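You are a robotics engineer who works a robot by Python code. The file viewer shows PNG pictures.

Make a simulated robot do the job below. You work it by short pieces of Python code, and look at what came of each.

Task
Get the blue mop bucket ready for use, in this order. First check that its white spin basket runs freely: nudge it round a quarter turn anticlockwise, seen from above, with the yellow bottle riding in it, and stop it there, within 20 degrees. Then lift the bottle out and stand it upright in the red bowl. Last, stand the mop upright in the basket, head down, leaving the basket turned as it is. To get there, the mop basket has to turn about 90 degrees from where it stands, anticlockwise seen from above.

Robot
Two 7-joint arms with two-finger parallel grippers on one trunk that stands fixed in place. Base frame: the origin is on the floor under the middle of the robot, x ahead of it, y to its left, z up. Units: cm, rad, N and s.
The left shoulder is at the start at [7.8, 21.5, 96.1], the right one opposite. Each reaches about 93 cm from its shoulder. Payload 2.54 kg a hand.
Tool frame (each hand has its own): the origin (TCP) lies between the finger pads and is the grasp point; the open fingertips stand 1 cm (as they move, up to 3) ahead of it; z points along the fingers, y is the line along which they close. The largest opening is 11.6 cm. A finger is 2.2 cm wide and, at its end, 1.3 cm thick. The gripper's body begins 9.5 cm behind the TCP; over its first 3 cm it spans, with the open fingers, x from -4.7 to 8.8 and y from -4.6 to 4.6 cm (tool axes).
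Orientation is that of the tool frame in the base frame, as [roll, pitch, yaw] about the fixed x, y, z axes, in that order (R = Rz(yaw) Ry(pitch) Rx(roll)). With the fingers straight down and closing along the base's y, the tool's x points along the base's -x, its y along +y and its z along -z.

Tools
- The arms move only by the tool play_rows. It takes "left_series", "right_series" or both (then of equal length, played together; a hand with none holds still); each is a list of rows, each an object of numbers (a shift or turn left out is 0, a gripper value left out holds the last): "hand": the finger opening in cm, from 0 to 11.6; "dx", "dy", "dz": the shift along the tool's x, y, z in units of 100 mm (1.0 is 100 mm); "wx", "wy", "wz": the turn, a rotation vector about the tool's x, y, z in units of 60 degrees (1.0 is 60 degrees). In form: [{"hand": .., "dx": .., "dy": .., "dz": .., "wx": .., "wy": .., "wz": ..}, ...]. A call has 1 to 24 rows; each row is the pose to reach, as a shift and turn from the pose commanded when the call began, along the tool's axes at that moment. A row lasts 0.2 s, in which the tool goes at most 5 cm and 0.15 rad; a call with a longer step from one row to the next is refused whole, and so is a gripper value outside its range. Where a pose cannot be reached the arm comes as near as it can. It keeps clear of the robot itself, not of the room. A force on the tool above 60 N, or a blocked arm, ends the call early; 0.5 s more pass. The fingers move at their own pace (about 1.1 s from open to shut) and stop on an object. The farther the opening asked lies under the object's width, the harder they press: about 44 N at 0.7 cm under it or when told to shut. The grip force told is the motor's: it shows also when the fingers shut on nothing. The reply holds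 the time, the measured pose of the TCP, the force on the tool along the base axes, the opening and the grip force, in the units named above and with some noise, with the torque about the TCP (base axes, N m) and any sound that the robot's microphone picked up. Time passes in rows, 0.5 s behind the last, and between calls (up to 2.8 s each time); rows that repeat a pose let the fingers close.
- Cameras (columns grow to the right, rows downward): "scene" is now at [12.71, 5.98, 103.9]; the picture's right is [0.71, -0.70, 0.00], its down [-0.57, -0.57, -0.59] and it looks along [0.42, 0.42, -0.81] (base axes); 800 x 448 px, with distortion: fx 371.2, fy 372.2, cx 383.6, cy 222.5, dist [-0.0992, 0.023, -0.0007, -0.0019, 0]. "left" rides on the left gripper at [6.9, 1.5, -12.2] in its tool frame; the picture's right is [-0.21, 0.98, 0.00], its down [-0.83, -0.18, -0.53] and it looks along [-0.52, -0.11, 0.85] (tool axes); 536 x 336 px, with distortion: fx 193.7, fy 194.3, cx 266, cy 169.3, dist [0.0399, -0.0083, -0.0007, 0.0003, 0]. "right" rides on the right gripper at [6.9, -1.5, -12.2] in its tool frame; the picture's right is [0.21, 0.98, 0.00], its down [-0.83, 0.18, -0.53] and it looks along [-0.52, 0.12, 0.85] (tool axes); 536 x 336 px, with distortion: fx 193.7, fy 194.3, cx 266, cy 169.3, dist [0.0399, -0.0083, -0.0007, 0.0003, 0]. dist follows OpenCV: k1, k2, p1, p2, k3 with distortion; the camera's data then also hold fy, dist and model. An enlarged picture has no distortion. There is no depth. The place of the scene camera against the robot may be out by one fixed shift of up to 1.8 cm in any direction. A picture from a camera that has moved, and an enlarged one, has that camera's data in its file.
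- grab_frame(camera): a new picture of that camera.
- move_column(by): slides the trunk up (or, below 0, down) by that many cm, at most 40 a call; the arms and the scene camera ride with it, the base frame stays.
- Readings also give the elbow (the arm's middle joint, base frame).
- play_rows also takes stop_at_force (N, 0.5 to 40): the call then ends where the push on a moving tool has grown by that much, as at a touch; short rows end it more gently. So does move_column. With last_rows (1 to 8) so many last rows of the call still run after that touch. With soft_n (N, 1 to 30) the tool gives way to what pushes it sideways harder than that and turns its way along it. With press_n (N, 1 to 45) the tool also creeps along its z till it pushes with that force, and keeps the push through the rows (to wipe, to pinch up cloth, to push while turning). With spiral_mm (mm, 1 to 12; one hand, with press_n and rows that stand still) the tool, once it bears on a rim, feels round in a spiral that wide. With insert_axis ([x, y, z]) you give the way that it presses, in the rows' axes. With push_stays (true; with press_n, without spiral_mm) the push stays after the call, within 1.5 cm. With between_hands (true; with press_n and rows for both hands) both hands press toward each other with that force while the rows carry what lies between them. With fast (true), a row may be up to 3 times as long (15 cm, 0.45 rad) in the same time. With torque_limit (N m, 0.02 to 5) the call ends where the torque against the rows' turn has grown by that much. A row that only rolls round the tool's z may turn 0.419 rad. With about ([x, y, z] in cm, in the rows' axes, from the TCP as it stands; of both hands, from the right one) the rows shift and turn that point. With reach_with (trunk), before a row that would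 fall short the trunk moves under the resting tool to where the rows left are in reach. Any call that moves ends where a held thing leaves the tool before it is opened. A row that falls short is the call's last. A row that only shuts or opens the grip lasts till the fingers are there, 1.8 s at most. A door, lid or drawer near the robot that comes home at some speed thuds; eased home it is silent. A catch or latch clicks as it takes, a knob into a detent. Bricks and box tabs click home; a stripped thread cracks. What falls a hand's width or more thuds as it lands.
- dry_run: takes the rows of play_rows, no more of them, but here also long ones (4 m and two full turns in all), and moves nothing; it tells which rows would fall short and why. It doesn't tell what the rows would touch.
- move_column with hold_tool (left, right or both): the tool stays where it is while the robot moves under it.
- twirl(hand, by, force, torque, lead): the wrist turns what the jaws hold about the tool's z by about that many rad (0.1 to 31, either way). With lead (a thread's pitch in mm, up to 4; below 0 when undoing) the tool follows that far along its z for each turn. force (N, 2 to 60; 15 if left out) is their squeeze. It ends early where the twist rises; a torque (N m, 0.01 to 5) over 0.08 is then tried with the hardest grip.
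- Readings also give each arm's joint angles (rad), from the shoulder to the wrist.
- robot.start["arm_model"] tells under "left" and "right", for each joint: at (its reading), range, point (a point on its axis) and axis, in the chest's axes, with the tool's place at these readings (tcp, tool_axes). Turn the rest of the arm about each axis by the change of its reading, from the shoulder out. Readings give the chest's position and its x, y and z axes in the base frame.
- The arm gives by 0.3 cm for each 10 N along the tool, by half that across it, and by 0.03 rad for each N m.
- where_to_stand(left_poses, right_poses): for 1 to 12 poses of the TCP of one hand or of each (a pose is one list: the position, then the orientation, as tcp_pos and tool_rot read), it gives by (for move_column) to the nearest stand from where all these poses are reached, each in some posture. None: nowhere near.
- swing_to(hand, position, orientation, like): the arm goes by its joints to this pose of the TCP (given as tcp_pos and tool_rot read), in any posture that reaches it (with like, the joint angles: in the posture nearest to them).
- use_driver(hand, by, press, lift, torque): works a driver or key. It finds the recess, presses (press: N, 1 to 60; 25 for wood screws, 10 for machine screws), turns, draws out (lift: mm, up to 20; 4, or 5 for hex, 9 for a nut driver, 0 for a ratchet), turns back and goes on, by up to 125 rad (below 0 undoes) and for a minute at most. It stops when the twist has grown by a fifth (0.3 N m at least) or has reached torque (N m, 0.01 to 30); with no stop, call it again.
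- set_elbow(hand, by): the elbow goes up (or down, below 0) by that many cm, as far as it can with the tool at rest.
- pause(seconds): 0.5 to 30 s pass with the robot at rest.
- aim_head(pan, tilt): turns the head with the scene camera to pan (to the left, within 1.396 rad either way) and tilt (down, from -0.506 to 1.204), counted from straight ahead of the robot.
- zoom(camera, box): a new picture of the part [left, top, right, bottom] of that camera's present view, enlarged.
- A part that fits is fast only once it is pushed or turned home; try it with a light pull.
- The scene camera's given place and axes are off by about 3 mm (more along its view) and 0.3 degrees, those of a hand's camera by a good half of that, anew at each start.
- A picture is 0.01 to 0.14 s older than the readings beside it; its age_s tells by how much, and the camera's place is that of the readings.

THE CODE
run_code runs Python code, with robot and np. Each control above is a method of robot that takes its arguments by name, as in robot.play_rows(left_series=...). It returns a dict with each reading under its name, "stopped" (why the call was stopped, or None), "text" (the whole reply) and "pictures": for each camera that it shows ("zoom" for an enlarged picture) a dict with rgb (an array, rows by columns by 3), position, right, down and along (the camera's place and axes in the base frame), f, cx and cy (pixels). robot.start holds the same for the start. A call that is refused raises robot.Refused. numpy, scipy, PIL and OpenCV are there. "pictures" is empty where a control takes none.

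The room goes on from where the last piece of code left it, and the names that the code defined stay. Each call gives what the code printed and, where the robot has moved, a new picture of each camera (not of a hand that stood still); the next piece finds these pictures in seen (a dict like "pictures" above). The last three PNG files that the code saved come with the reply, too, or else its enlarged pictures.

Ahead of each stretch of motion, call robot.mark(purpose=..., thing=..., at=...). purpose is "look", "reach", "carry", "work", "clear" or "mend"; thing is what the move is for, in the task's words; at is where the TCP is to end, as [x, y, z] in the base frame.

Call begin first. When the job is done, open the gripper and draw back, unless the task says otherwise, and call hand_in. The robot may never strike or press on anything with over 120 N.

Request:
begin()

```text
The code runs in /workdir/runs/start0.
time: 0.0
left_tcp_pos: [37.2, 46.24, 79.39]
left_tool_rot: [-3.141, -0.001, 3.139]
left_wrist_force: [0.3, 0.6, -0.4]
left_moment: [-0.01, -0.01, 0.03]
left_finger_gap: 11.61
left_grip_force: 0.2
left_joint angles: [0.433, 1.941, -0.461, 2.056, 1.869, -1.417, 0.3]
left_elbow: [4.58, 54.38, 107.69]
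right_tcp_pos: [40.63, -3.53, 84.08]
right_tool_rot: [-3.141, 0.0, 3.141]
right_wrist_force: [0.2, -1.1, 0.2]
right_moment: [0.01, 0.0, 0.01]
right_finger_gap: 11.6
right_grip_force: 0.1
right_joint angles: [2.361, 0.426, -2.051, 2.054, -0.951, 1.203, -1.808]
right_elbow: [31.41, -34.59, 118.64]
trunk travel left (down, up): [-19.8, 9.1]
chest position: [4.79, -0.05, 96.02]
chest axes: [[1.0, -0.0002, 0.0], [0.0002, 1.0, 0.0], [0.0, 0.0, 1.0]]
head pan, tilt: [0.791, 0.937]
at 0 s; pictures: scene, right, left
```

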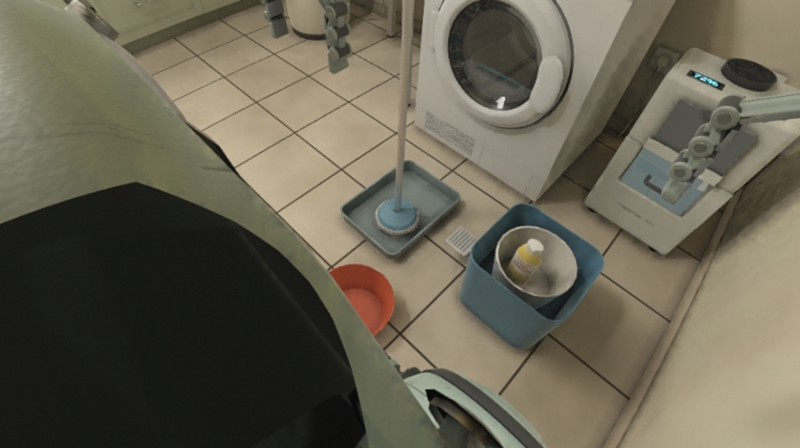

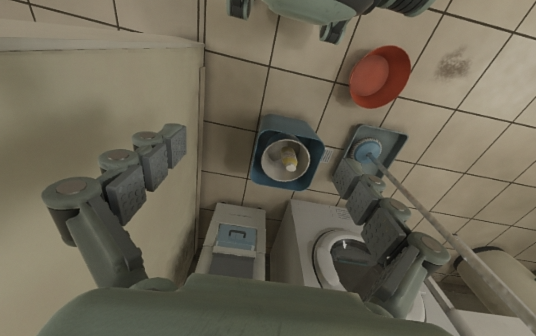

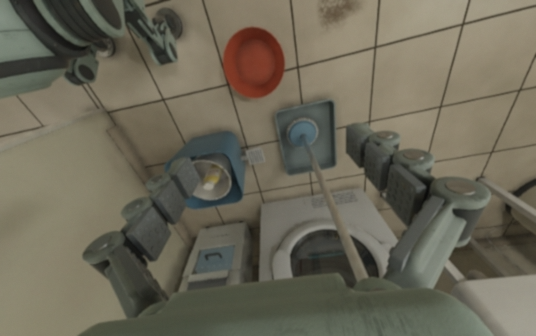

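```python
import numpy as np, cv2
from PIL import Image
s=robot.start
print(s.keys())
for k,p in s['pictures'].items():
    print(k,{kk:(vv if kk!='rgb' else vv.shape) for kk,vv in p.items()})
print(s['arm_model'])
z1=robot.zoom(camera='scene',box=[450,190,620,360])
z2=robot.zoom(camera='scene',box=[320,140,480,340])
z3=robot.zoom(camera='right',box=[235,105,335,205])
print(z1['text'])
for z in (z1,z2,z3):
    p=z['pictures']['zoom'];print({kk:(vv if kk!='rgb' else vv.shape) for kk,vv in p.items()})
```

```text
dict_keys(['stopped', 'text', 'time', 'left_tcp_pos', 'left_tool_rot', 'left_wrist_force', 'left_moment', 'left_finger_gap', 'left_grip_force', 'left_joint angles', 'left_elbow', 'right_tcp_pos', 'right_tool_rot', 'right_wrist_force', 'right_moment', 'right_finger_gap', 'right_grip_force', 'right_joint angles', 'right_elbow', 'trunk travel left (down, up)', 'chest position', 'chest axes', 'head pan, tilt', 'pictures', 'arm_model'])
scene {'position': array([ 12.71,   5.98, 103.9 ]), 'right': array([ 0.711 , -0.7032,  0.    ]), 'down': array([-0.567 , -0.5733, -0.5915]), 'along': array([ 0.4159,  0.4206, -0.8063]), 'f': 371.2, 'cx': 383.6, 'cy': 222.5, 'fy': 372.2, 'dist': array([-0.0992,  0.023 , -0.0007, -0.0019,  0.    ]), 'model': 'radial', 'age_s': 0.023, 'rgb': (448, 800, 3)}
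right {'position': array([33.6 , -4.89, 96.35]), 'right': array([-0.2112,  0.9774, -0.001 ]), 'down': array([0.8251, 0.1789, 0.5359]), 'along': array([ 0.524 ,  0.1123, -0.8443]), 'f': 193.7, 'cx': 266.0, 'cy': 169.3, 'fy': 194.3, 'dist': array([ 0.0399, -0.0083, -0.0007,  0.0003,  0.    ]), 'model': 'radial', 'age_s': 0.052, 'rgb': (336, 536, 3)}
left {'position': array([30.16, 47.75, 91.74]), 'right': array([0.2167, 0.9763, 0.0011]), 'down': array([ 0.826 , -0.1839,  0.5327]), 'along': array([ 0.5203, -0.1145, -0.8463]), 'f': 193.7, 'cx': 266.0, 'cy': 169.3, 'fy': 194.3, 'dist': array([ 0.0399, -0.0083, -0.0007,  0.0003,  0.    ]), 'model': 'radial', 'age_s': 0.035, 'rgb': (336, 536, 3)}
{'left': {'at': [0.43371, 1.94116, -0.46024, 2.0567, 1.86925, -1.41773, 0.30037], 'range': [[-1.15192, 2.96706], [-0.40143, 2.56563], [-2.56563, 2.56563], [0.03491, 2.51327], [-2.86234, 2.86234], [-2.00713, 2.00713], [-3.00197, 3.00197]], 'point': [[3.0, 15.06, 0.0], [3.0, 21.5, 0.0], [1.4, 31.29, 3.45], [-0.35, 54.45, 11.49], [10.57, 53.06, 10.41], [32.39, 46.28, 6.88], [32.39, 46.28, 1.38]], 'axis': [[0.0, -1.0, 0.0], [0.9074, 0.0, 0.4202], [0.1521, -0.9322, -0.3284], [-0.0521, 0.3242, -0.9445], [-0.9438, 0.2932, 0.1527], [-0.2967, -0.955, -0.0002], [0.0002, -0.0002, 1.0]], 'slides': [False, False, False, False, False, False, False], 'tcp': [32.39, 46.28, -16.62], 'tool_axes': [[-1.0, 0.0009, 0.0002], [0.0009, 1.0, 0.0002], [-0.0002, 0.0002, -1.0]]}, 'right': {'at': [2.3623, 0.42569, -2.05163, 2.0546, -0.95103, 1.20306, -1.80799], 'range': [[-1.15192, 2.96706], [-0.40143, 2.56563], [-2.56563, 2.56563], [0.03491, 2.51327], [-2.86234, 2.86234], [-2.00713, 2.00713], [-3.00197, 3.00197]], 'point': [[3.0, -15.06, 0.0], [3.0, -21.5, 0.0], [9.72, -25.84, 6.8], [26.58, -34.34, 22.55], [30.66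, -24.45, 19.73], [35.78, -3.49, 11.44], [35.79, -3.48, 5.94]], 'axis': [[0.0, -1.0, 0.0], [0.7114, 0.0, -0.7028], [0.6401, -0.413, 0.6479], [-0.4965, 0.4212, 0.759], [0.2214, 0.9069, -0.3585], [-0.9716, 0.2366, -0.0016], [0.0018, 0.0007, -1.0]], 'slides': [False, False, False, False, False, False, False], 'tcp': [35.82, -3.47, -12.06], 'tool_axes': [[-1.0, 0.0017, -0.0018], [0.0017, 1.0, 0.0007], [0.0018, 0.0007, -1.0]]}}
2.50 times; it has an f, cx and cy of its own
{'position': array([ 12.71,   5.98, 103.9 ]), 'right': array([ 0.711 , -0.7032,  0.    ]), 'down': array([-0.567 , -0.5733, -0.5915]), 'along': array([ 0.4159,  0.4206, -0.8063]), 'f': 929.2, 'cx': 2.7, 'cy': 84.2, 'age_s': 0.023, 'rgb': (448, 800, 3)}
{'position': array([ 12.71,   5.98, 103.9 ]), 'right': array([ 0.711 , -0.7032,  0.    ]), 'down': array([-0.567 , -0.5733, -0.5915]), 'along': array([ 0.4159,  0.4206, -0.8063]), 'f': 820.5, 'cx': 362.4, 'cy': 184.1, 'age_s': 0.023, 'rgb': (448, 800, 3)}
{'position': array([33.6 , -4.89, 96.35]), 'right': array([-0.2112,  0.9774, -0.001 ]), 'down': array([0.8251, 0.1789, 0.5359]), 'along': array([ 0.524 ,  0.1123, -0.8443]), 'f': 647.5, 'cx': 204.8, 'cy': 213.0, 'age_s': 0.052, 'rgb': (332, 536, 3)}
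at 0 s; pictures: 002_zoom.png, 003_zoom.png, 004_zoom.png
```

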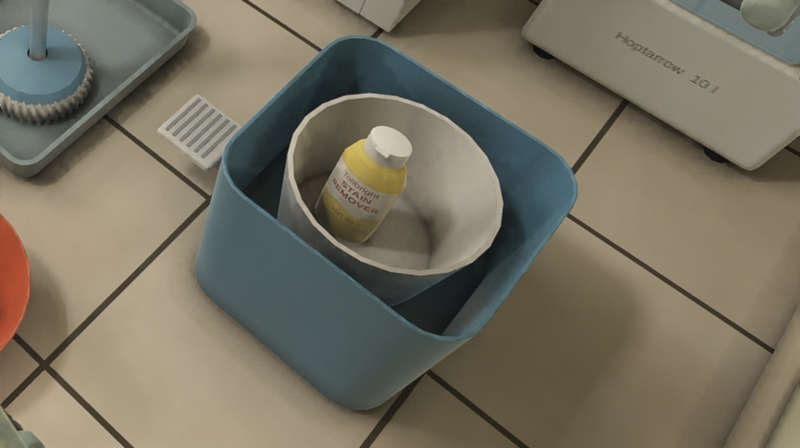

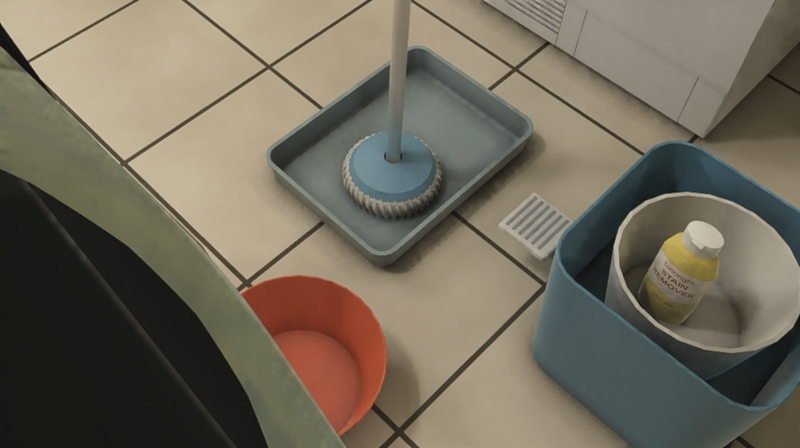

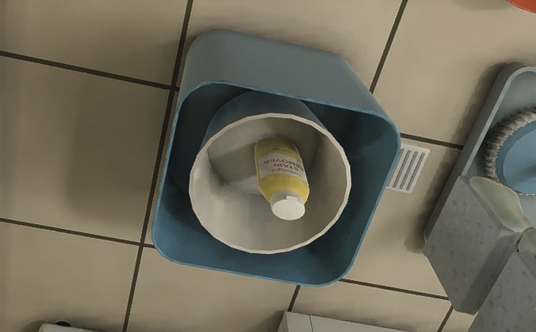

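```python
from scipy.spatial.transform import Rotation as Rot
from scipy.optimize import least_squares
def ray(p,u,v):
    fx=p['f'];fy=p.get('fy',fx)
    if 'dist' in p:
        K=np.array([[fx,0,p['cx']],[0,fy,p['cy']],[0,0,1.]])
        x,y=cv2.undistortPointsIter(np.array([[[u,v]]],float),K,np.array(p['dist'],float),None,None,(3,100,1e-9))[0,0]
    else:
        x,y=(u-p['cx'])/fx,(v-p['cy'])/fy
    d=x*np.array(p['right'])+y*np.array(p['down'])+np.array(p['along'])
    return np.array(p['position'],float),d/np.linalg.norm(d)
def proj(p,X):
    X=np.atleast_2d(np.array(X,float))-p['position']
    x=X@p['right']/(X@p['along']);y=X@p['down']/(X@p['along'])
    if 'dist' in p:
        k1,k2,p1,p2,k3=p['dist'];r2=x*x+y*y;k=1+k1*r2+k2*r2**2+k3*r2**3
        x,y=x*k+2*p1*x*y+p2*(r2+2*x*x),y*k+p1*(r2+2*y*y)+2*p2*x*y
    return np.stack([x*p['f']+p['cx'],y*p.get('fy',p['f'])+p['cy']],1)
def onz(p,u,v,z):
    o,d=ray(p,u,v);return o+d*(z-o[2])/d[2]
def tri(*obs):
    A=np.zeros((3,3));b=np.zeros(3);rs=[ray(*o) for o in obs]
    for o,d in rs:
        M=np.eye(3)-np.outer(d,d);A+=M;b+=M@o
    X=np.linalg.solve(A,b)
    return X.round(2),[round(float(np.linalg.norm(np.cross(X-o,d))),2) for o,d in rs]
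def zm(cam,box): return robot.zoom(camera=cam,box=box)['pictures']['zoom']
def save(p,name,k=1):
    im=Image.fromarray(p['rgb'] if isinstance(p,dict) else p)
    if k!=1: im=im.resize((int(im.width*k),int(im.height*k)),Image.LANCZOS)
    im.save(name)
Z1,Z2,Z3=[z['pictures']['zoom'] for z in (z1,z2,z3)]
A=zm('scene',[480,220,595,310]);B=zm('right',[255,132,318,188]);C=zm('left',[175,150,245,206])
save(A,'a.png',1.5);save(B,'b.png',2);save(C,'c.png',2)
```

```text
at 0 s; pictures: a.png, b.png, c.png
```

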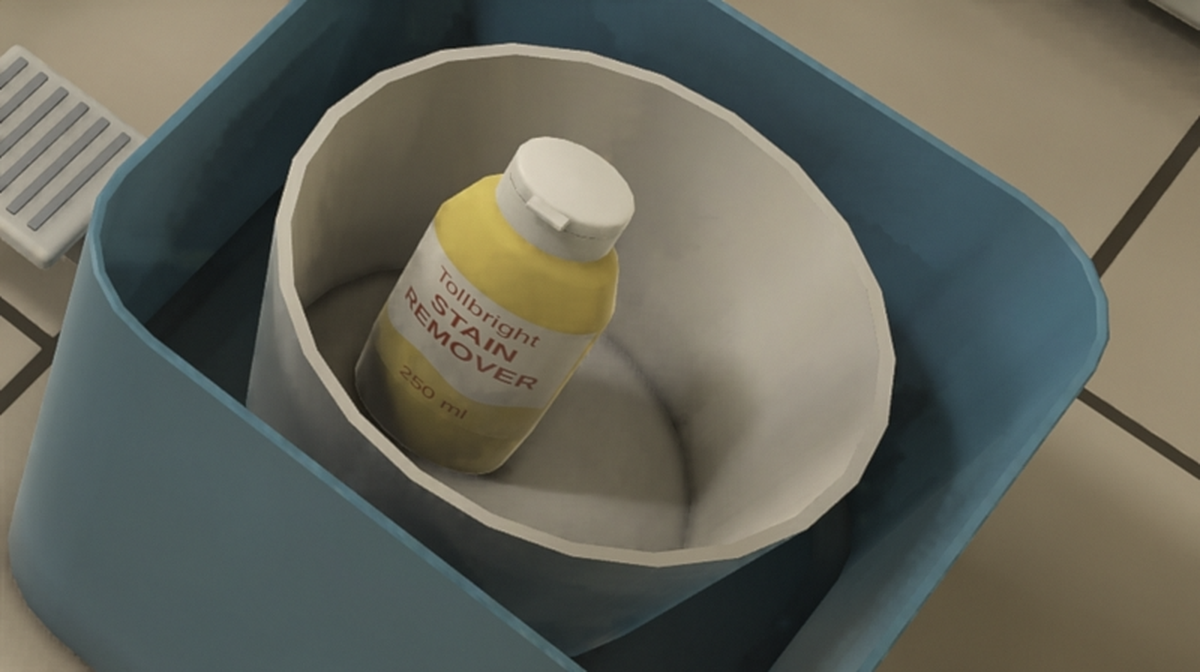

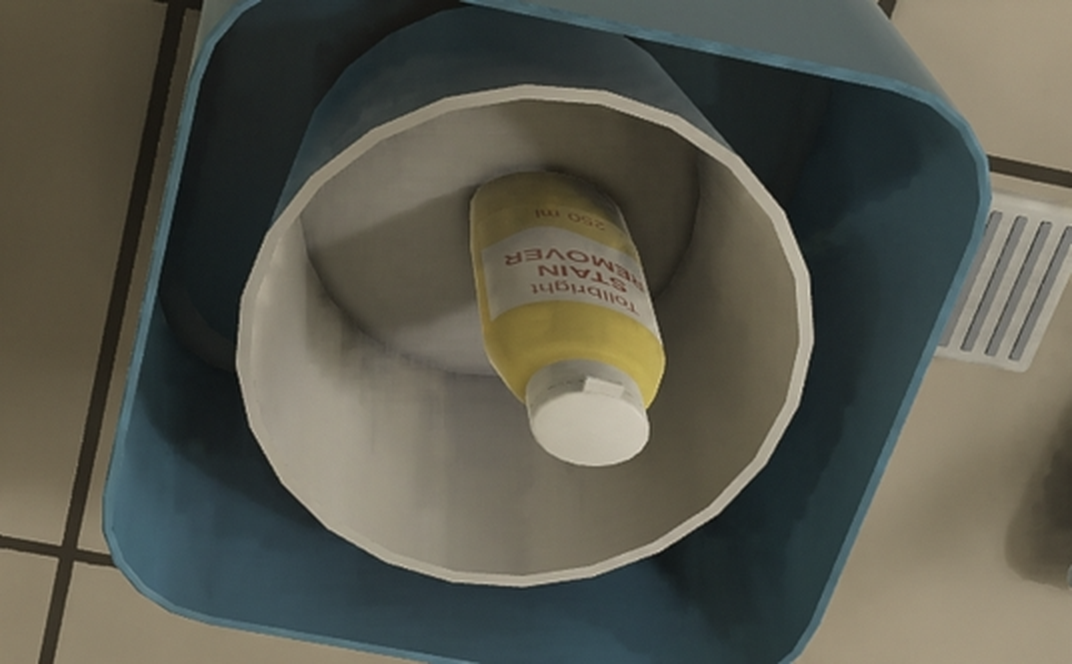

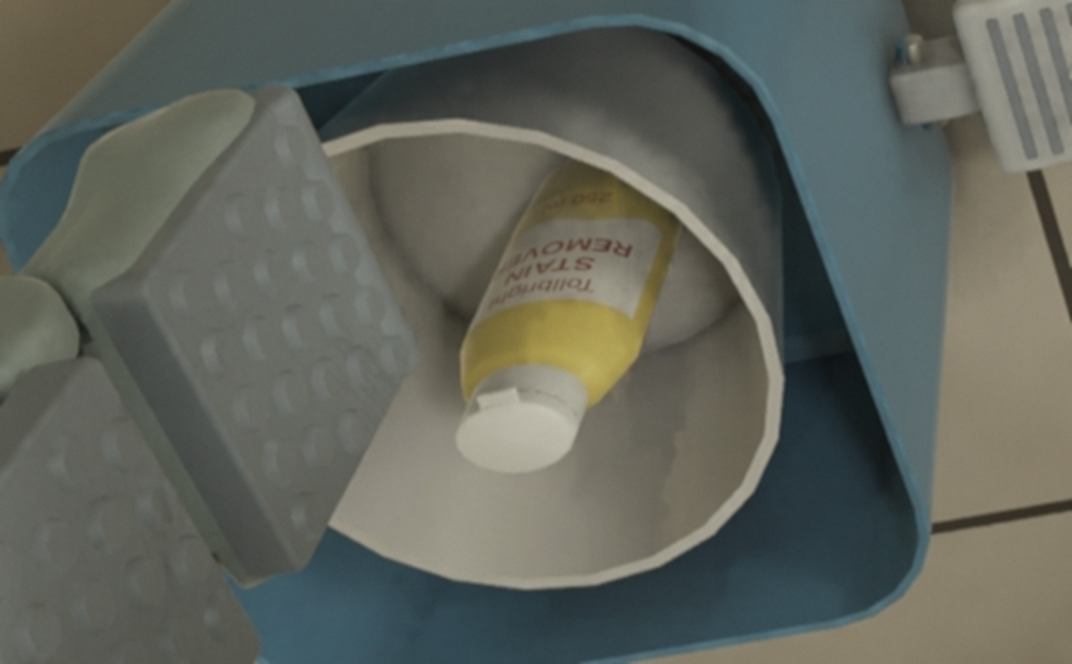

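```python
print('cap top',tri((A,574/1.5,181/1.5),(B,591/2,428/2),(C,514/2,437/2)))
print('cap top hands',tri((B,591/2,428/2),(C,514/2,437/2)))
print('tab',tri((A,548/1.5,211/1.5),(B,605/2,387/2),(C,497/2,397/2)), tri((B,605/2,387/2),(C,497/2,397/2)))
rimA=np.array([(514,43),(587,51),(660,72),(733,109),(798,162),(849,222),(883,292),(895,360),(888,425),(858,484),(807,529),(739,558),(659,566),(573,557),(488,527),(410,478),(345,417),(300,347),(277,280),(276,219),(293,158),(328,109),(380,72),(442,50)])/1.5
rimB=np.array([(531,84),(608,90),(678,113),(740,153),(785,208),(811,270),(814,337),(799,403),(767,463),(720,513),(660,553),(592,577),(521,587),(450,582),(383,561),(323,526),(276,478),(246,420),(236,356),(243,290),(270,228),(312,172),(377,126),(452,96)])/2
rimC=np.array([(391,122),(463,118),(540,130),(614,158),(681,200),(735,253),(770,314),(784,378),(779,438),(757,493),(718,537),(663,568),(598,585),(527,589),(455,581),(385,558)])/2
def fitcirc(obs,x0):
    def res(x):
        r=[]
        for p,pts in obs:
            for u,v in pts:
                X=onz(p,u,v,x[2]);r.append(np.hypot(*(X[:2]-x[:2]))-x[3])
        return r
    o=least_squares(res,x0);return o.x.round(2),np.std(o.fun).round(3)
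print(fitcirc([(B,rimB),(C,rimC)],[70,10,30,10]))
print(fitcirc([(A,rimA),(B,rimB),(C,rimC)],[70,10,30,10]))
c,_=fitcirc([(B,rimB),(C,rimC)],[70,10,30,10])
for p,pts in [(A,rimA),(B,rimB),(C,rimC)]:
    P=np.array([onz(p,u,v,c[2]) for u,v in pts])
    o=least_squares(lambda x:np.hypot(*(P[:,:2]-x[:2]).T)-x[2],[70,10,10]);print(o.x.round(2),np.std(o.fun).round(2))
    print((np.degrees(np.arctan2(P[:,1]-o.x[1],P[:,0]-o.x[0]))%15).round(1))
D=zm('left',[265,90,345,180]);E=zm('left',[215,20,295,105]);F=zm('right',[340,38,420,115])
save(D,'a.png',2);save(E,'b.png',2);save(F,'c.png',2)
```

```text
cap top (array([72.89, 14.17, 28.45]), [0.45, 0.11, 0.56])
cap top hands (array([72.83, 14.16, 28.13]), [0.33, 0.33])
tab (array([71.23, 14.18, 28.39]), [0.49, 0.1, 0.6]) (array([71.15, 14.19, 28.05]), [0.34, 0.34])
(array([73.11, 12.27, 23.22, 10.56]), np.float64(0.271))
(array([73.19, 12.26, 23.56, 10.51]), np.float64(0.363))
[73.98 12.22 10.52] 0.03
[14.6  0.1  0.7  0.6  0.  15.  14.2 14.3 14.6 14.5 14.7 14.8  0.   0.
  0.1 14.7 14.1 13.4 13.8 14.9 14.6 14.7 14.5 14.7]
[73.41 12.31 10.63] 0.04
[14.  14.6  0.5  0.8  0.7  0.9  0.7  0.3  0.   0.1 14.8 14.7 14.6 14.5
 14.2 13.8 13.4 13.2 13.1 13.1 13.5 14.2 13.9 13.8]
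[72.68 12.13 10.56] 0.05
[12.8 14.3  0.2  0.9  1.2  1.2  1.1  0.6  0.3 14.9  0.1  0.2  0.1 14.8
 14.7 14.7]
at 0 s; pictures: a.png, b.png, c.png
```

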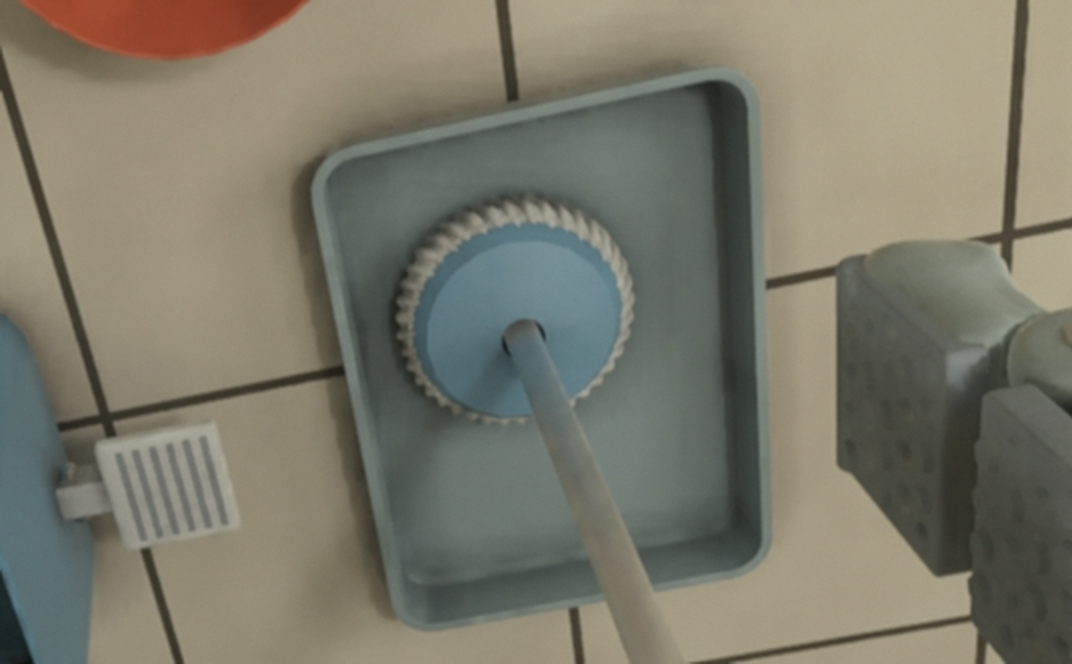

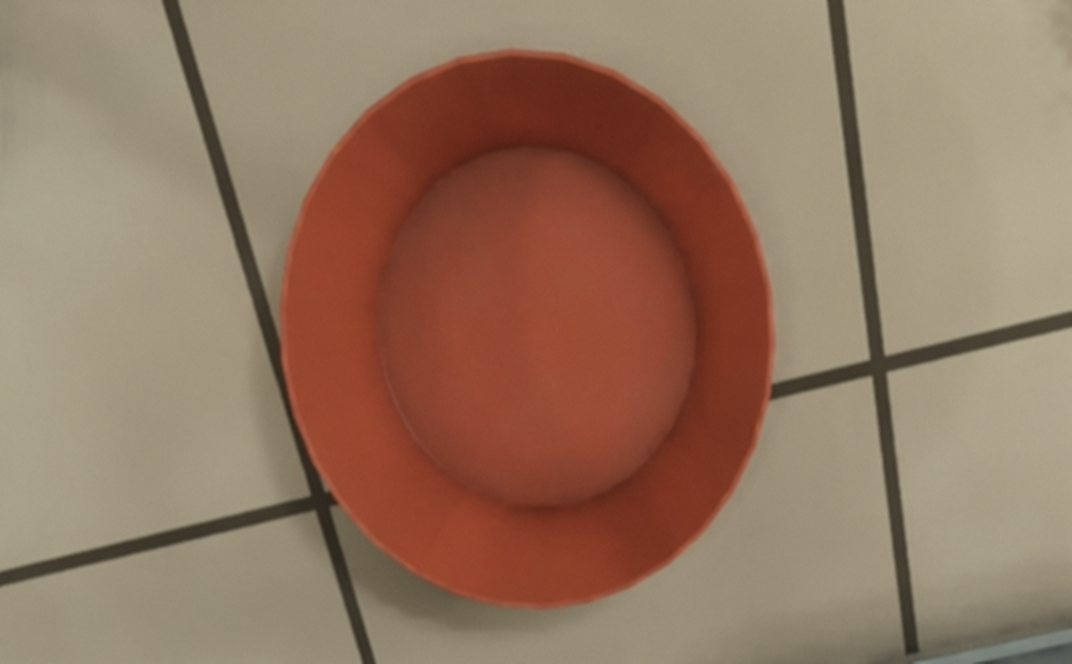

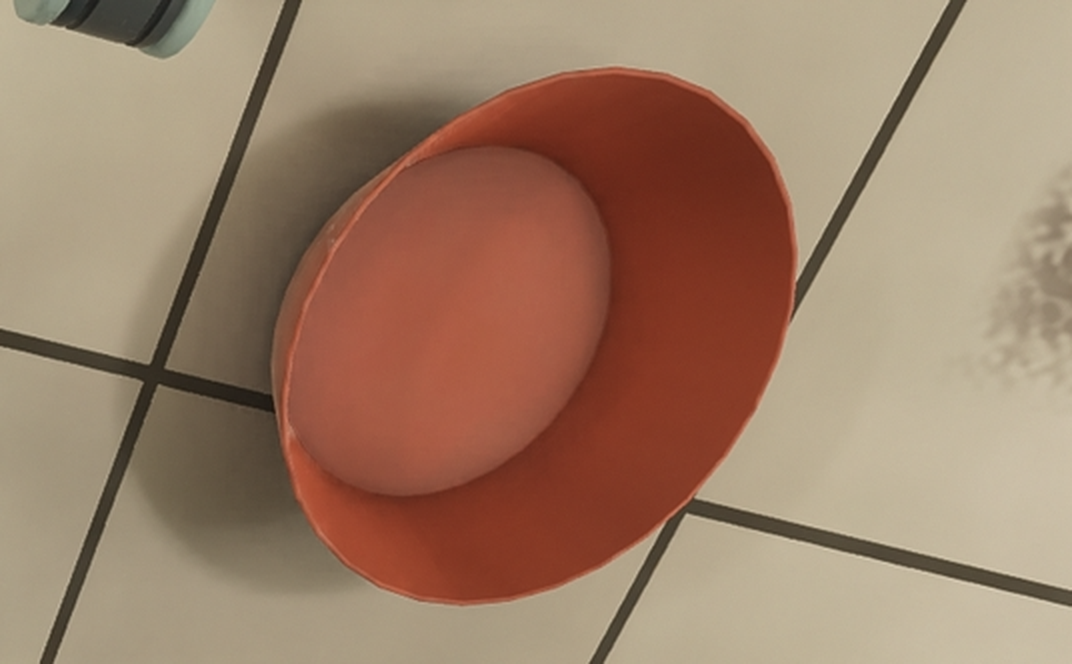

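```python
bE=np.array([(513,48),(620,72),(705,142),(760,245),(775,345),(755,455),(684,556),(590,601),(493,604),(400,563),(327,484),(282,350),(293,240),(330,153),(413,78)])/2
bF=np.array([(615,66),(712,90),(776,157),(797,265),(780,360),(728,456),(645,540),(555,589),(465,604),(375,586),(315,530),(284,410),(300,310),(360,205),(440,132),(520,86)])/2
print('bowl rim',fitcirc([(E,bE),(F,bF)],[35,40,10,11]))
fE=np.array([(535,146),(640,190),(694,320),(660,445),(545,507),(430,455),(380,320),(425,195)])/2
fF=np.array([(490,146),(580,185),(610,270),(575,385),(490,468),(400,495),(320,465)])/2
print('bowl floor',fitcirc([(E,fE),(F,fF)],[35,40,1,8]))
S0=s['pictures']
print('mop socket',tri((D,524/2,338/2),(Z2,394,156)))
print('tile',tri((E,320/2,500/2),(F,155/2,375/2),(Z2,398,431)),onz(E,160,250,0),onz(F,77.5,187.5,0),onz(Z2,398,431,0))
print('basket floor',fitcirc([(A,np.array([(310,302),(350,278),(395,268),(620,345),(665,400),(688,470),(686,530)])/1.5),(B,np.array([(304,225),(320,280),(370,337),(440,370),(495,377),(665,290),(692,230),(697,170)])/2),(C,np.array([(370,165),(385,235),(440,295),(670,347),(725,320)])/2)],[73,12,10,8]))
for uv in [(355,37),(225,165),(445,340),(576,190)]: print(onz(Z1,*uv,23.4).round(1))
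for uv in [(185,88),(393,122),(335,281),(157,252)]: print(onz(Z3,*uv,23.4).round(1))
G=zm('scene',[300,0,520,250]);H=zm('right',[340,120,536,336]);I=zm('left',[250,110,420,300])
save(G,'a.png',1.5);save(H,'b.png',2);save(I,'c.png',2)
```

```text
bowl rim (array([35.69, 42.22,  9.96, 11.45]), np.float64(0.208))
bowl floor (array([35.71, 42.18,  0.13,  8.21]), np.float64(0.244))
mop socket (array([68.96, 56.97,  7.03]), [0.71, 0.71])
tile (array([41.04, 28.66,  0.86]), [0.68, 0.24, 0.56]) [40.46182086 28.64849228  0.        ] [41.22198772 28.74609332  0.        ] [41.85787447 28.94687745  0.        ]
basket floor (array([73.15, 12.23, 11.75,  8.07]), np.float64(0.31))
[86.8 25.  23.4]
[63.1 25.  23.4]
[62.4  0.  23.4]
[85.5 -1.3 23.4]
[62.2 -1.2 23.4]
[61.1 24.6 23.4]
[86.2 25.4 23.4]
[86.5 -0.3 23.4]
at 0 s; pictures: a.png, b.png, c.png
```

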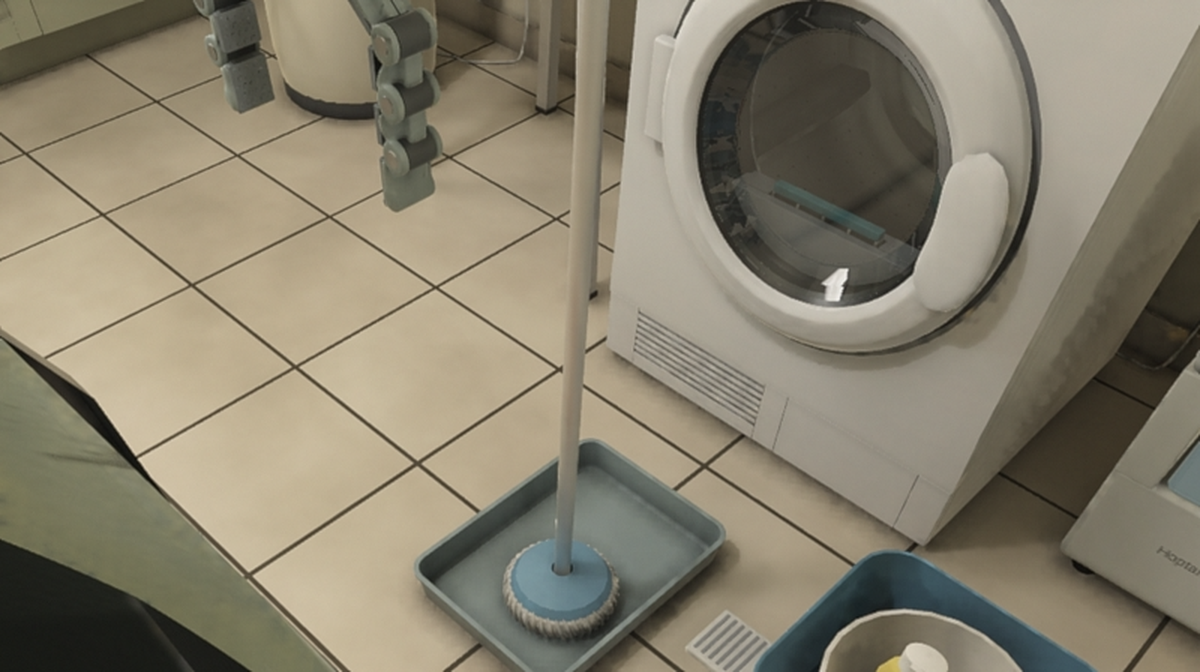

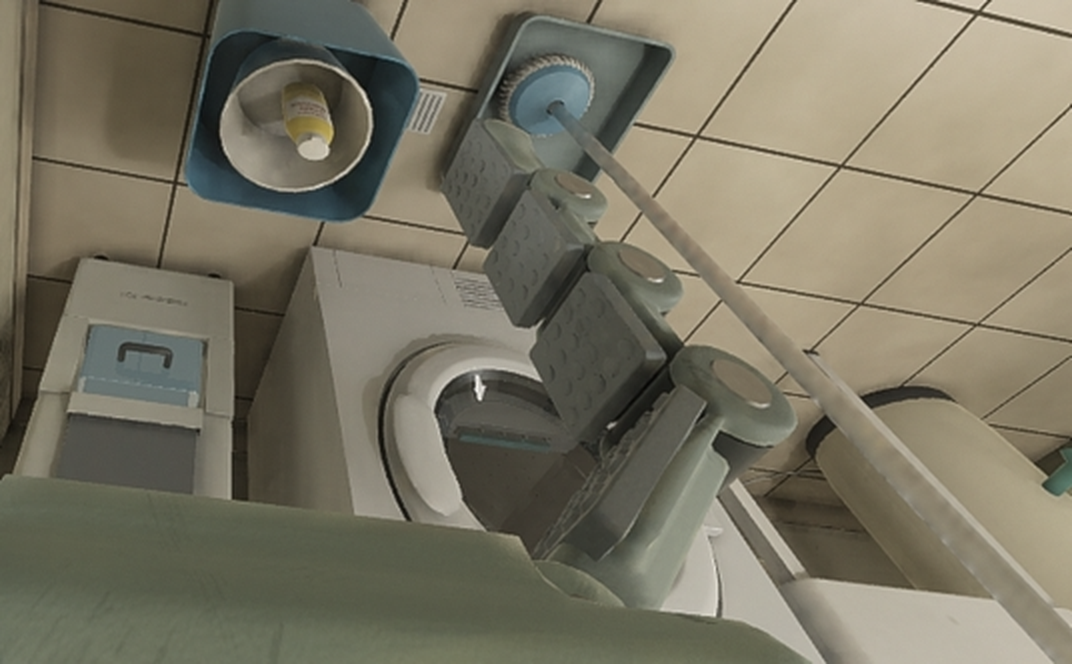

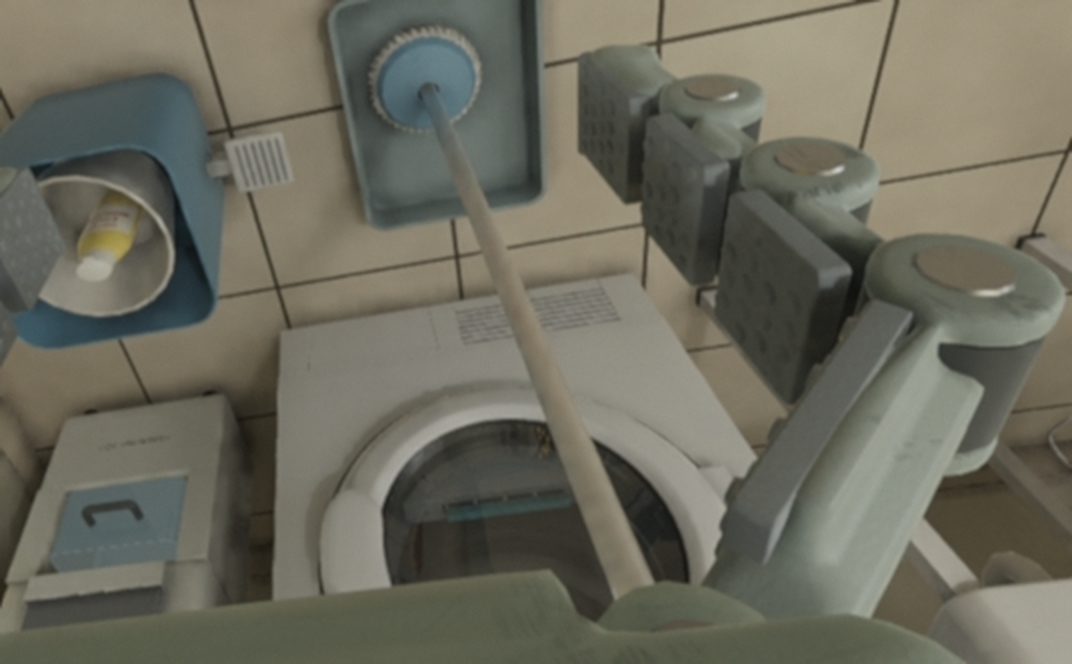

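```python
print('socket',tri((D,524/2,338/2),(Z2,394,156),(H,556/2,108/2)),tri((D,524/2,338/2),(H,556/2,108/2)))
def plane(p,a,b):
    o,d1=ray(p,*a);_,d2=ray(p,*b);n=np.cross(d1,d2);n/=np.linalg.norm(n);return n,n@o
pl=[plane(G,(563/1.5,568/1.5),(593/1.5,0)),plane(H,(556/2,108/2),(1050/2,640/2)),plane(I,(429/2,94/2),(630/2,585/2))]
for z in (7,40,70,90):
    M=np.array([n[:2] for n,_ in pl]);b=np.array([d-n[2]*z for n,d in pl])
    x=np.linalg.lstsq(M,b,rcond=None)[0];print(z,x.round(2),(M@x-b).round(2),np.linalg.solve(M[1:],b[1:]).round(2))
print('head',[onz(D,u/2,v/2,2.5).round(1) for u,v in [(395,320),(635,298),(520,195),(510,426)]])
print('blue',[onz(D,u/2,v/2,4).round(1) for u,v in [(413,325),(622,305),(520,222),(510,417)]])
o,d=ray(G,578/1.5,5);_,d2=ray(G,608/1.5,5);t=(69-o[0])/d[0];print('handle dia',np.linalg.norm(d-d2)*t,o+d*t)
print('cap dia',np.linalg.norm(onz(B,532/2,425/2,28.2)-onz(B,650/2,430/2,28.2)))
print('body',onz(B,487/2,350/2,23.8),onz(B,665/2,355/2,23.8),onz(B,470/2,200/2,12.2),onz(B,618/2,205/2,12.2),onz(B,545/2,170/2,11.9))
print('washer',onz(G,925/1.5,545/1.5,0),onz(G,607/1.5,350/1.5,0),'dehum',onz(H,80/2,260/2,3),onz(H,234/2,280/2,3))
def Rdown(yaw=0,tilt=0,tdir=0):
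    # fingers down, closing along base y at yaw 0; tilt: fingers lean toward direction tdir
    R0=Rot.from_matrix(np.diag([-1.,1,-1]))
    ax=np.array([np.sin(np.radians(tdir)),-np.cos(np.radians(tdir)),0])
    return Rot.from_rotvec(ax*np.radians(tilt))*Rot.from_euler('z',yaw,degrees=True)*R0
def pose(p,R): return [float(v) for v in p]+[float(v) for v in R.as_euler('xyz')]
BC=np.array([73.2,12.25])
ps=[pose([*(BC+10*np.array([np.cos(np.radians(a)),np.sin(np.radians(a))])),22],Rdown(a-180,10,a-180)) for a in (125,170,215)]
ps+=[pose([71.3,12,24],Rdown(90,15,0)),pose([35.7,42.2,12.5],Rdown(120,15,30))]
for p in ps: print(robot.where_to_stand(left_poses=[p])['text'])
print(robot.where_to_stand(left_poses=ps)['text'])
```

```text
socket (array([68.99, 56.98,  7.08]), [0.75, 0.67, 0.1]) (array([68.86, 57.26,  6.56]), [0.4, 0.4])
7 [69.42 57.14] [-0.37  0.24  0.16] [69.21 57.26]
40 [69.47 57.07] [-0.35  0.23  0.15] [69.27 57.18]
70 [69.51 57.01] [-0.33  0.21  0.14] [69.32 57.11]
90 [69.53 56.96] [-0.31  0.21  0.14] [69.35 57.06]
head [array([67.2, 49.5,  2.5]), array([69. , 65. ,  2.5]), array([60.7, 58.5,  2.5]), array([76.5, 56. ,  2.5])]
blue [array([67.1, 50.6,  4. ]), array([68.7, 63.9,  4. ]), array([61.8, 58.1,  4. ]), array([75. , 55.9,  4. ])]
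handle dia 2.1859847871292444 [69.         57.53528702 73.15130485]
cap dia 4.13413371443931
body [73.29384111 10.823654   23.8       ] [72.12525337 17.20961836 23.8       ] [72.98596968 10.86891897 12.2       ] [71.93277824 16.79598352 12.2       ] [71.18242292 13.54568528 11.9       ]
washer [112.90626599  27.57813054   0.        ] [112.18937403  87.4653229    0.        ] dehum [123.44562945 -17.88214473   3.        ] [122.22300424  13.98704666   3.        ]
by: None
by: None
by: None
by: None
by: -10.0
by: None
at 0 s; pictures: scene
```

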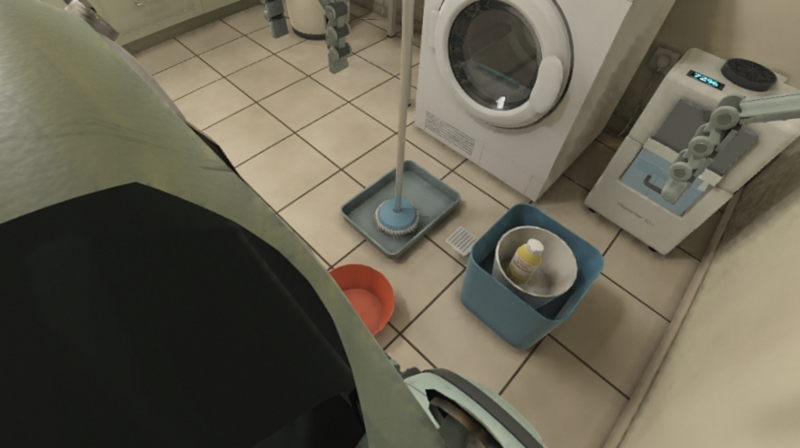

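```python
AM=s['arm_model']
def fk(hand,q,chest,full=False):
    m=AM[hand];R=np.eye(3);t=np.zeros(3);pts=[]
    for i in range(7):
        a=np.array(m['axis'][i]);a/=np.linalg.norm(a);p=np.array(m['point'][i])
        pts.append(R@p+t+chest)
        Ri=cv2.Rodrigues(a*(q[i]-m['at'][i]))[0]
        t=R@(p-Ri@p)+t;R=R@Ri
    P=R@np.array(m['tcp'])+t+chest;T=R@np.array(m['tool_axes']).T
    return (P,T,np.array(pts)) if full else (P,T)
def ik(hand,p,R,chest,q0,w=0.02):
    rg=np.array(AM[hand]['range']);q0=np.clip(q0,rg[:,0]+.051,rg[:,1]-.051);Rm=R.as_matrix()
    def res(q):
        P,T=fk(hand,q,chest)
        return np.r_[P-p,30*Rot.from_matrix(T@Rm.T).as_rotvec(),w*(q-q0)]
    o=least_squares(res,q0,bounds=(rg[:,0]+.05,rg[:,1]-.05))
    return o.x,np.linalg.norm(o.fun[:6])
CH=np.array([4.79,-.05,96.02]);CL=CH-[0,0,19.8]
qL=np.array(s['left_joint angles']);qR=np.array(s['right_joint angles'])
print(fk('left',qL,CH))
for e in (0.035,.2,.4,.6,.8,1.,1.2):
    q=qL.copy();q[3]=e;P,T,pts=fk('left',q,CH,True);print(e,np.linalg.norm(pts[5]-pts[1]).round(1))
for p in ps:
    q,e=ik('left',np.array(p[:3]),Rot.from_euler('xyz',p[3:]),CL,qL);print(np.round(p[:3],1),q.round(2),round(e,2))
for tl in (20,30,40,50):
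    print(tl,robot.where_to_stand(left_poses=[pose([63.2,12.2,22],Rdown(0,tl,0))])['text'],robot.where_to_stand(left_poses=[pose([71.3,12,26],Rdown(0,tl,0))])['text'])
```

```text
(array([37.18175205, 46.25416775, 79.35896461]), array([[-1.00000012e+00,  4.64796347e-04, -6.21297862e-04],
       [ 4.64839069e-04,  1.00000032e+00, -4.41720652e-06],
       [ 6.21115980e-04, -4.52598559e-06, -9.99999847e-01]]))
0.035 69.1
0.2 69.1
0.4 68.4
0.6 67.1
0.8 65.1
1.0 62.5
1.2 59.2
[67.5 20.4 22. ] [ 0.92  0.39 -1.14  0.79  1.15 -1.11 -0.65] 0.0
[63.4 14.  22. ] [ 0.81  0.4  -1.14  1.12  0.82 -1.19  0.5 ] 0.0
[65.   6.5 22. ] [ 0.89  0.11 -1.18  0.85  0.7  -1.28  1.34] 0.0
[71.3 12.  24. ] [ 0.88  0.18 -0.97  0.79  0.66 -1.14  2.09] 0.0
[35.7 42.2 12.5] [-0.37  0.58 -0.04  1.64  0.38 -1.02  2.25] 0.0
20 by: -10.0 by: None
30 by: -10.0 by: None
40 by: -10.0 by: -10.0
50 by: -10.0 by: -10.0
at 0 s; pictures: scene
```

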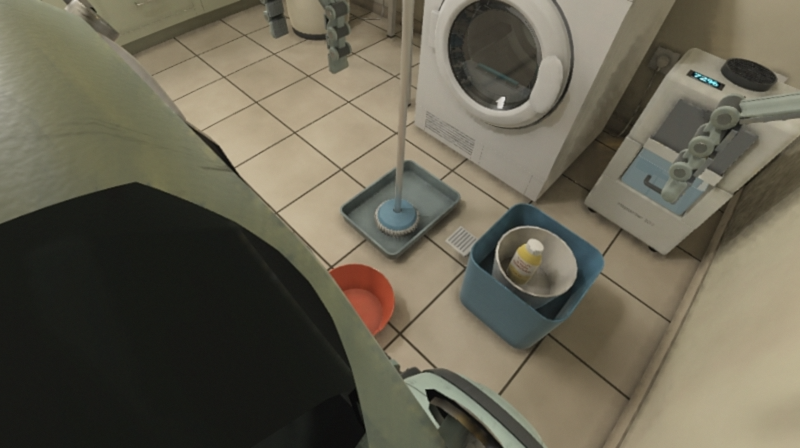

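```python
p=S0['right']
print('wall foot',[onz(p,*uv,0).round(1) for uv in [(204,43),(204,100),(200,200)]])
for uv in [(0,23),(0,37),(0,51),(100,30)]:
    o,d=ray(p,*uv);print(uv,[(o+d*(y-o[1])/d[1]).round(1) for y in (-24,-30,-40)],onz(p,*uv,0).round(1))
J=zm('right',[0,0,260,200]);K=zm('left',[0,60,240,336]);L=zm('scene',[500,100,800,448])
save(J,'a.png',2);save(K,'b.png',2);save(L,'c.png',1.3)
```

```text
wall foot [array([ 38.8, -30. ,   0. ]), array([ 61.5, -29.2,   0. ]), array([125.6, -29.1,   0. ])]
(0, 23) [array([ 36.7, -24. ,  78.3]), array([ 37.7, -30. ,  72.6]), array([ 39.3, -40. ,  63.1])] [  50.  -106.8   -0. ]
(0, 37) [array([ 37.6, -24. ,  78.7]), array([ 38.8, -30. ,  73.1]), array([ 40.9, -40. ,  63.8])] [  55.1 -108.9    0. ]
(0, 51) [array([ 38.4, -24. ,  79. ]), array([ 40. , -30. ,  73.6]), array([ 42.5, -40. ,  64.6])] [  60.5 -111.3    0. ]
(100, 30) [array([ 36.6, -24. ,  68.1]), array([ 37.5, -30. ,  59.2]), array([ 39.1, -40. ,  44.4])] [ 43.8 -70.    0. ]
at 0 s; pictures: a.png, b.png, c.png
```

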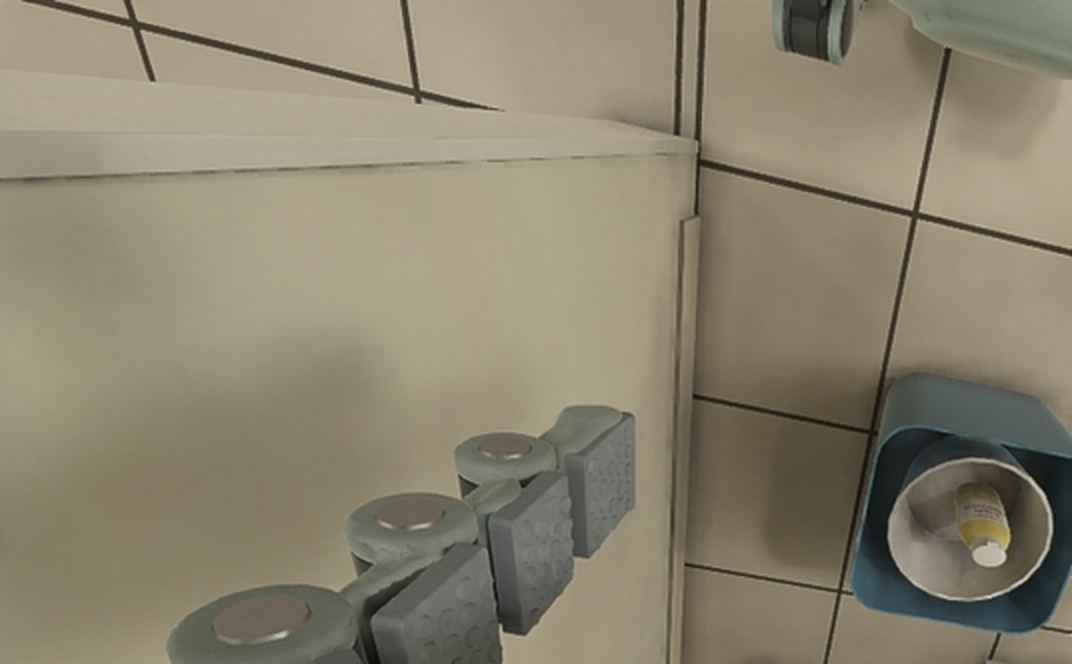

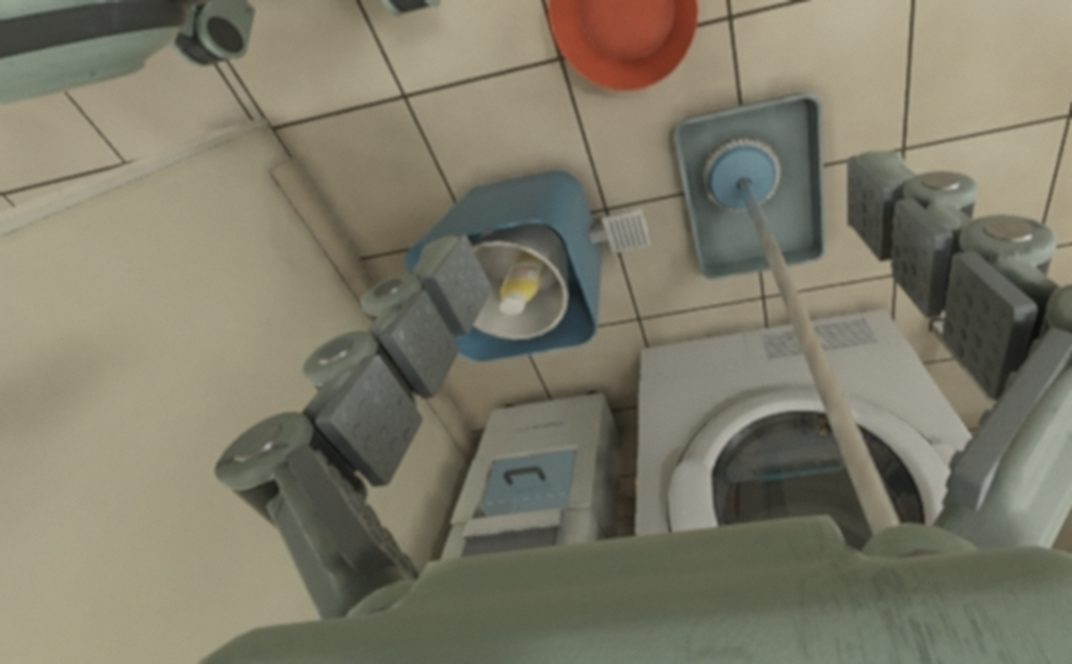

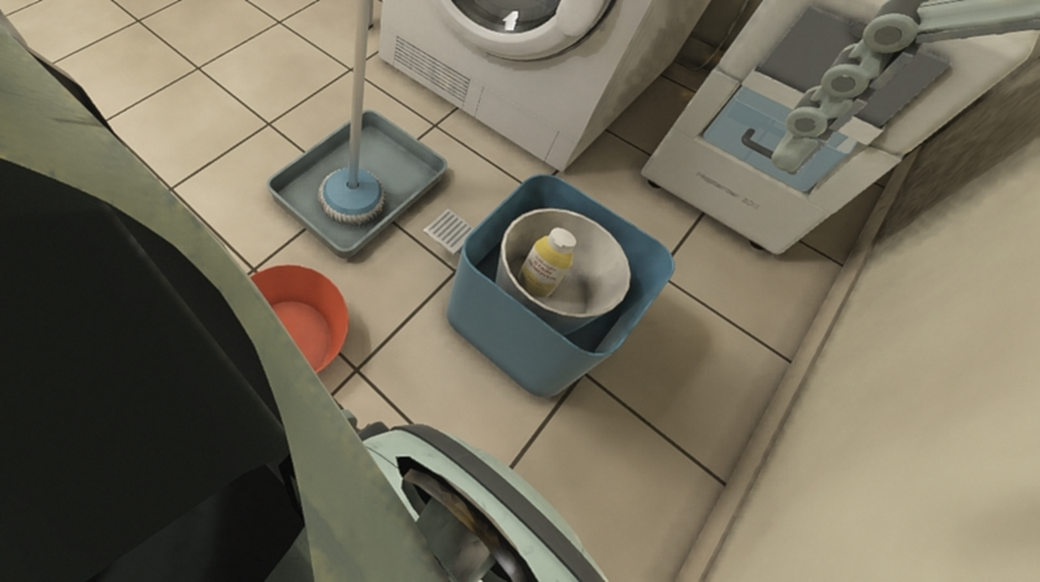

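```python
from scipy.interpolate import CubicSpline
from scipy.spatial.transform import Slerp
ST={}
def upd(r,show=True):
    ST['r']=r;ST['p']=np.array(r['left_tcp_pos']);ST['R']=Rot.from_euler('xyz',r['left_tool_rot'])
    if show: print('t',r['time'],'stop',r['stopped'],'p',r['left_tcp_pos'],'rot',r['left_tool_rot'],'F',r['left_wrist_force'],'M',r['left_moment'],'gap',r['left_finger_gap'],r['left_grip_force'],'q',r['left_joint angles'],'elb',r['left_elbow'],'chest',r['chest position'])
    return r
def torows(Ps,Rs,hs=None,p0=None,R0=None):
    p0=ST['p'] if p0 is None else p0;R0=ST['R'] if R0 is None else R0
    rows=[]
    for i,(p,R) in enumerate(zip(Ps,Rs)):
        d=R0.inv().apply(np.array(p)-p0)/10;w=(R0.inv()*R).as_rotvec()/np.radians(60)
        row=dict(zip(('dx','dy','dz','wx','wy','wz'),map(float,np.r_[d,w])))
        if hs is not None and hs[i] is not None: row['hand']=float(hs[i])
        rows.append(row)
    return rows
def bez(ctrl,u):
    from math import comb
    n=len(ctrl)-1
    return sum(comb(n,i)*np.outer((1-u)**(n-i)*u**i,ctrl[i]) for i in range(n+1))
def ease(n,a=0.3):
    t=(np.arange(n)+.5)/n;v=np.sin(np.pi/2*np.minimum(1,np.minimum(t,1-t)/a));return np.cumsum(v)/v.sum()
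def path(ctrl,R1,vmax=4.0,wmax=0.12,rspan=(0,1),nmin=3,p0=None,R0=None,dense=None,a=0.3):
    p0=ST['p'] if p0 is None else p0;R0=ST['R'] if R0 is None else R0
    P=bez([p0]+[np.array(c,float) for c in ctrl],np.linspace(0,1,400)) if dense is None else dense
    L=np.r_[0,np.cumsum(np.linalg.norm(np.diff(P,axis=0),axis=1))];L/=L[-1]
    sl=Slerp([0,1],Rot.concatenate([R0,R1]))
    for n in range(nmin,200):
        e=ease(n,a);Ps=np.stack([np.interp(e,L,P[:,k]) for k in range(3)],1)
        Rs=sl(np.clip((e-rspan[0])/(rspan[1]-rspan[0]),0,1))
        dp=np.linalg.norm(np.diff(np.vstack([p0,Ps]),axis=0),axis=1).max()
        RR=Rot.concatenate([R0,Rs]);dw=(RR[:-1].inv()*RR[1:]).magnitude().max()
        if dp<=vmax and dw<=wmax: break
    return Ps,Rs
def rimpt(a,z,r=10.35): return np.array([*(BC+r*np.array([np.cos(np.radians(a)),np.sin(np.radians(a))])),z])
robot.mark(purpose='reach',thing='white spin basket',at=[float(v) for v in rimpt(125,26.2)])
upd(robot.move_column(by=-19))
tg=rimpt(125,32)
Ps,Rs=path([tg+[-4,3,16],tg],Rdown(-55),rspan=(0,.9))
rows=torows(Ps,Rs,[None]*4+[0]*(len(Ps)-4))
print(len(rows));d=robot.dry_run(left_series=rows);print(d['text'])
```

```text
t 2.9 stop None p [37.17, 46.31, 60.58] rot [-3.141, -0.001, 3.141] F [-0.6, 0.4, -1.2] M [0.01, -0.02, 0.01] gap 11.61 0.2 q [0.431, 1.941, -0.456, 2.056, 1.871, -1.419, 0.3] elb [4.73, 54.72, 88.66] chest [4.78, 0.04, 77.2]
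17
left hand would fall short: row 12, 13, 14, 15, 16, 17 (row 12: joint 1, 2 at its end (1 is at the shoulder); short by 3.7 cm and 0.07 rad; another posture of the arm reaches the last pose; with reach_with the robot looks for a place from which the rows are in reach)
at 3 s; pictures: scene, right, left
```

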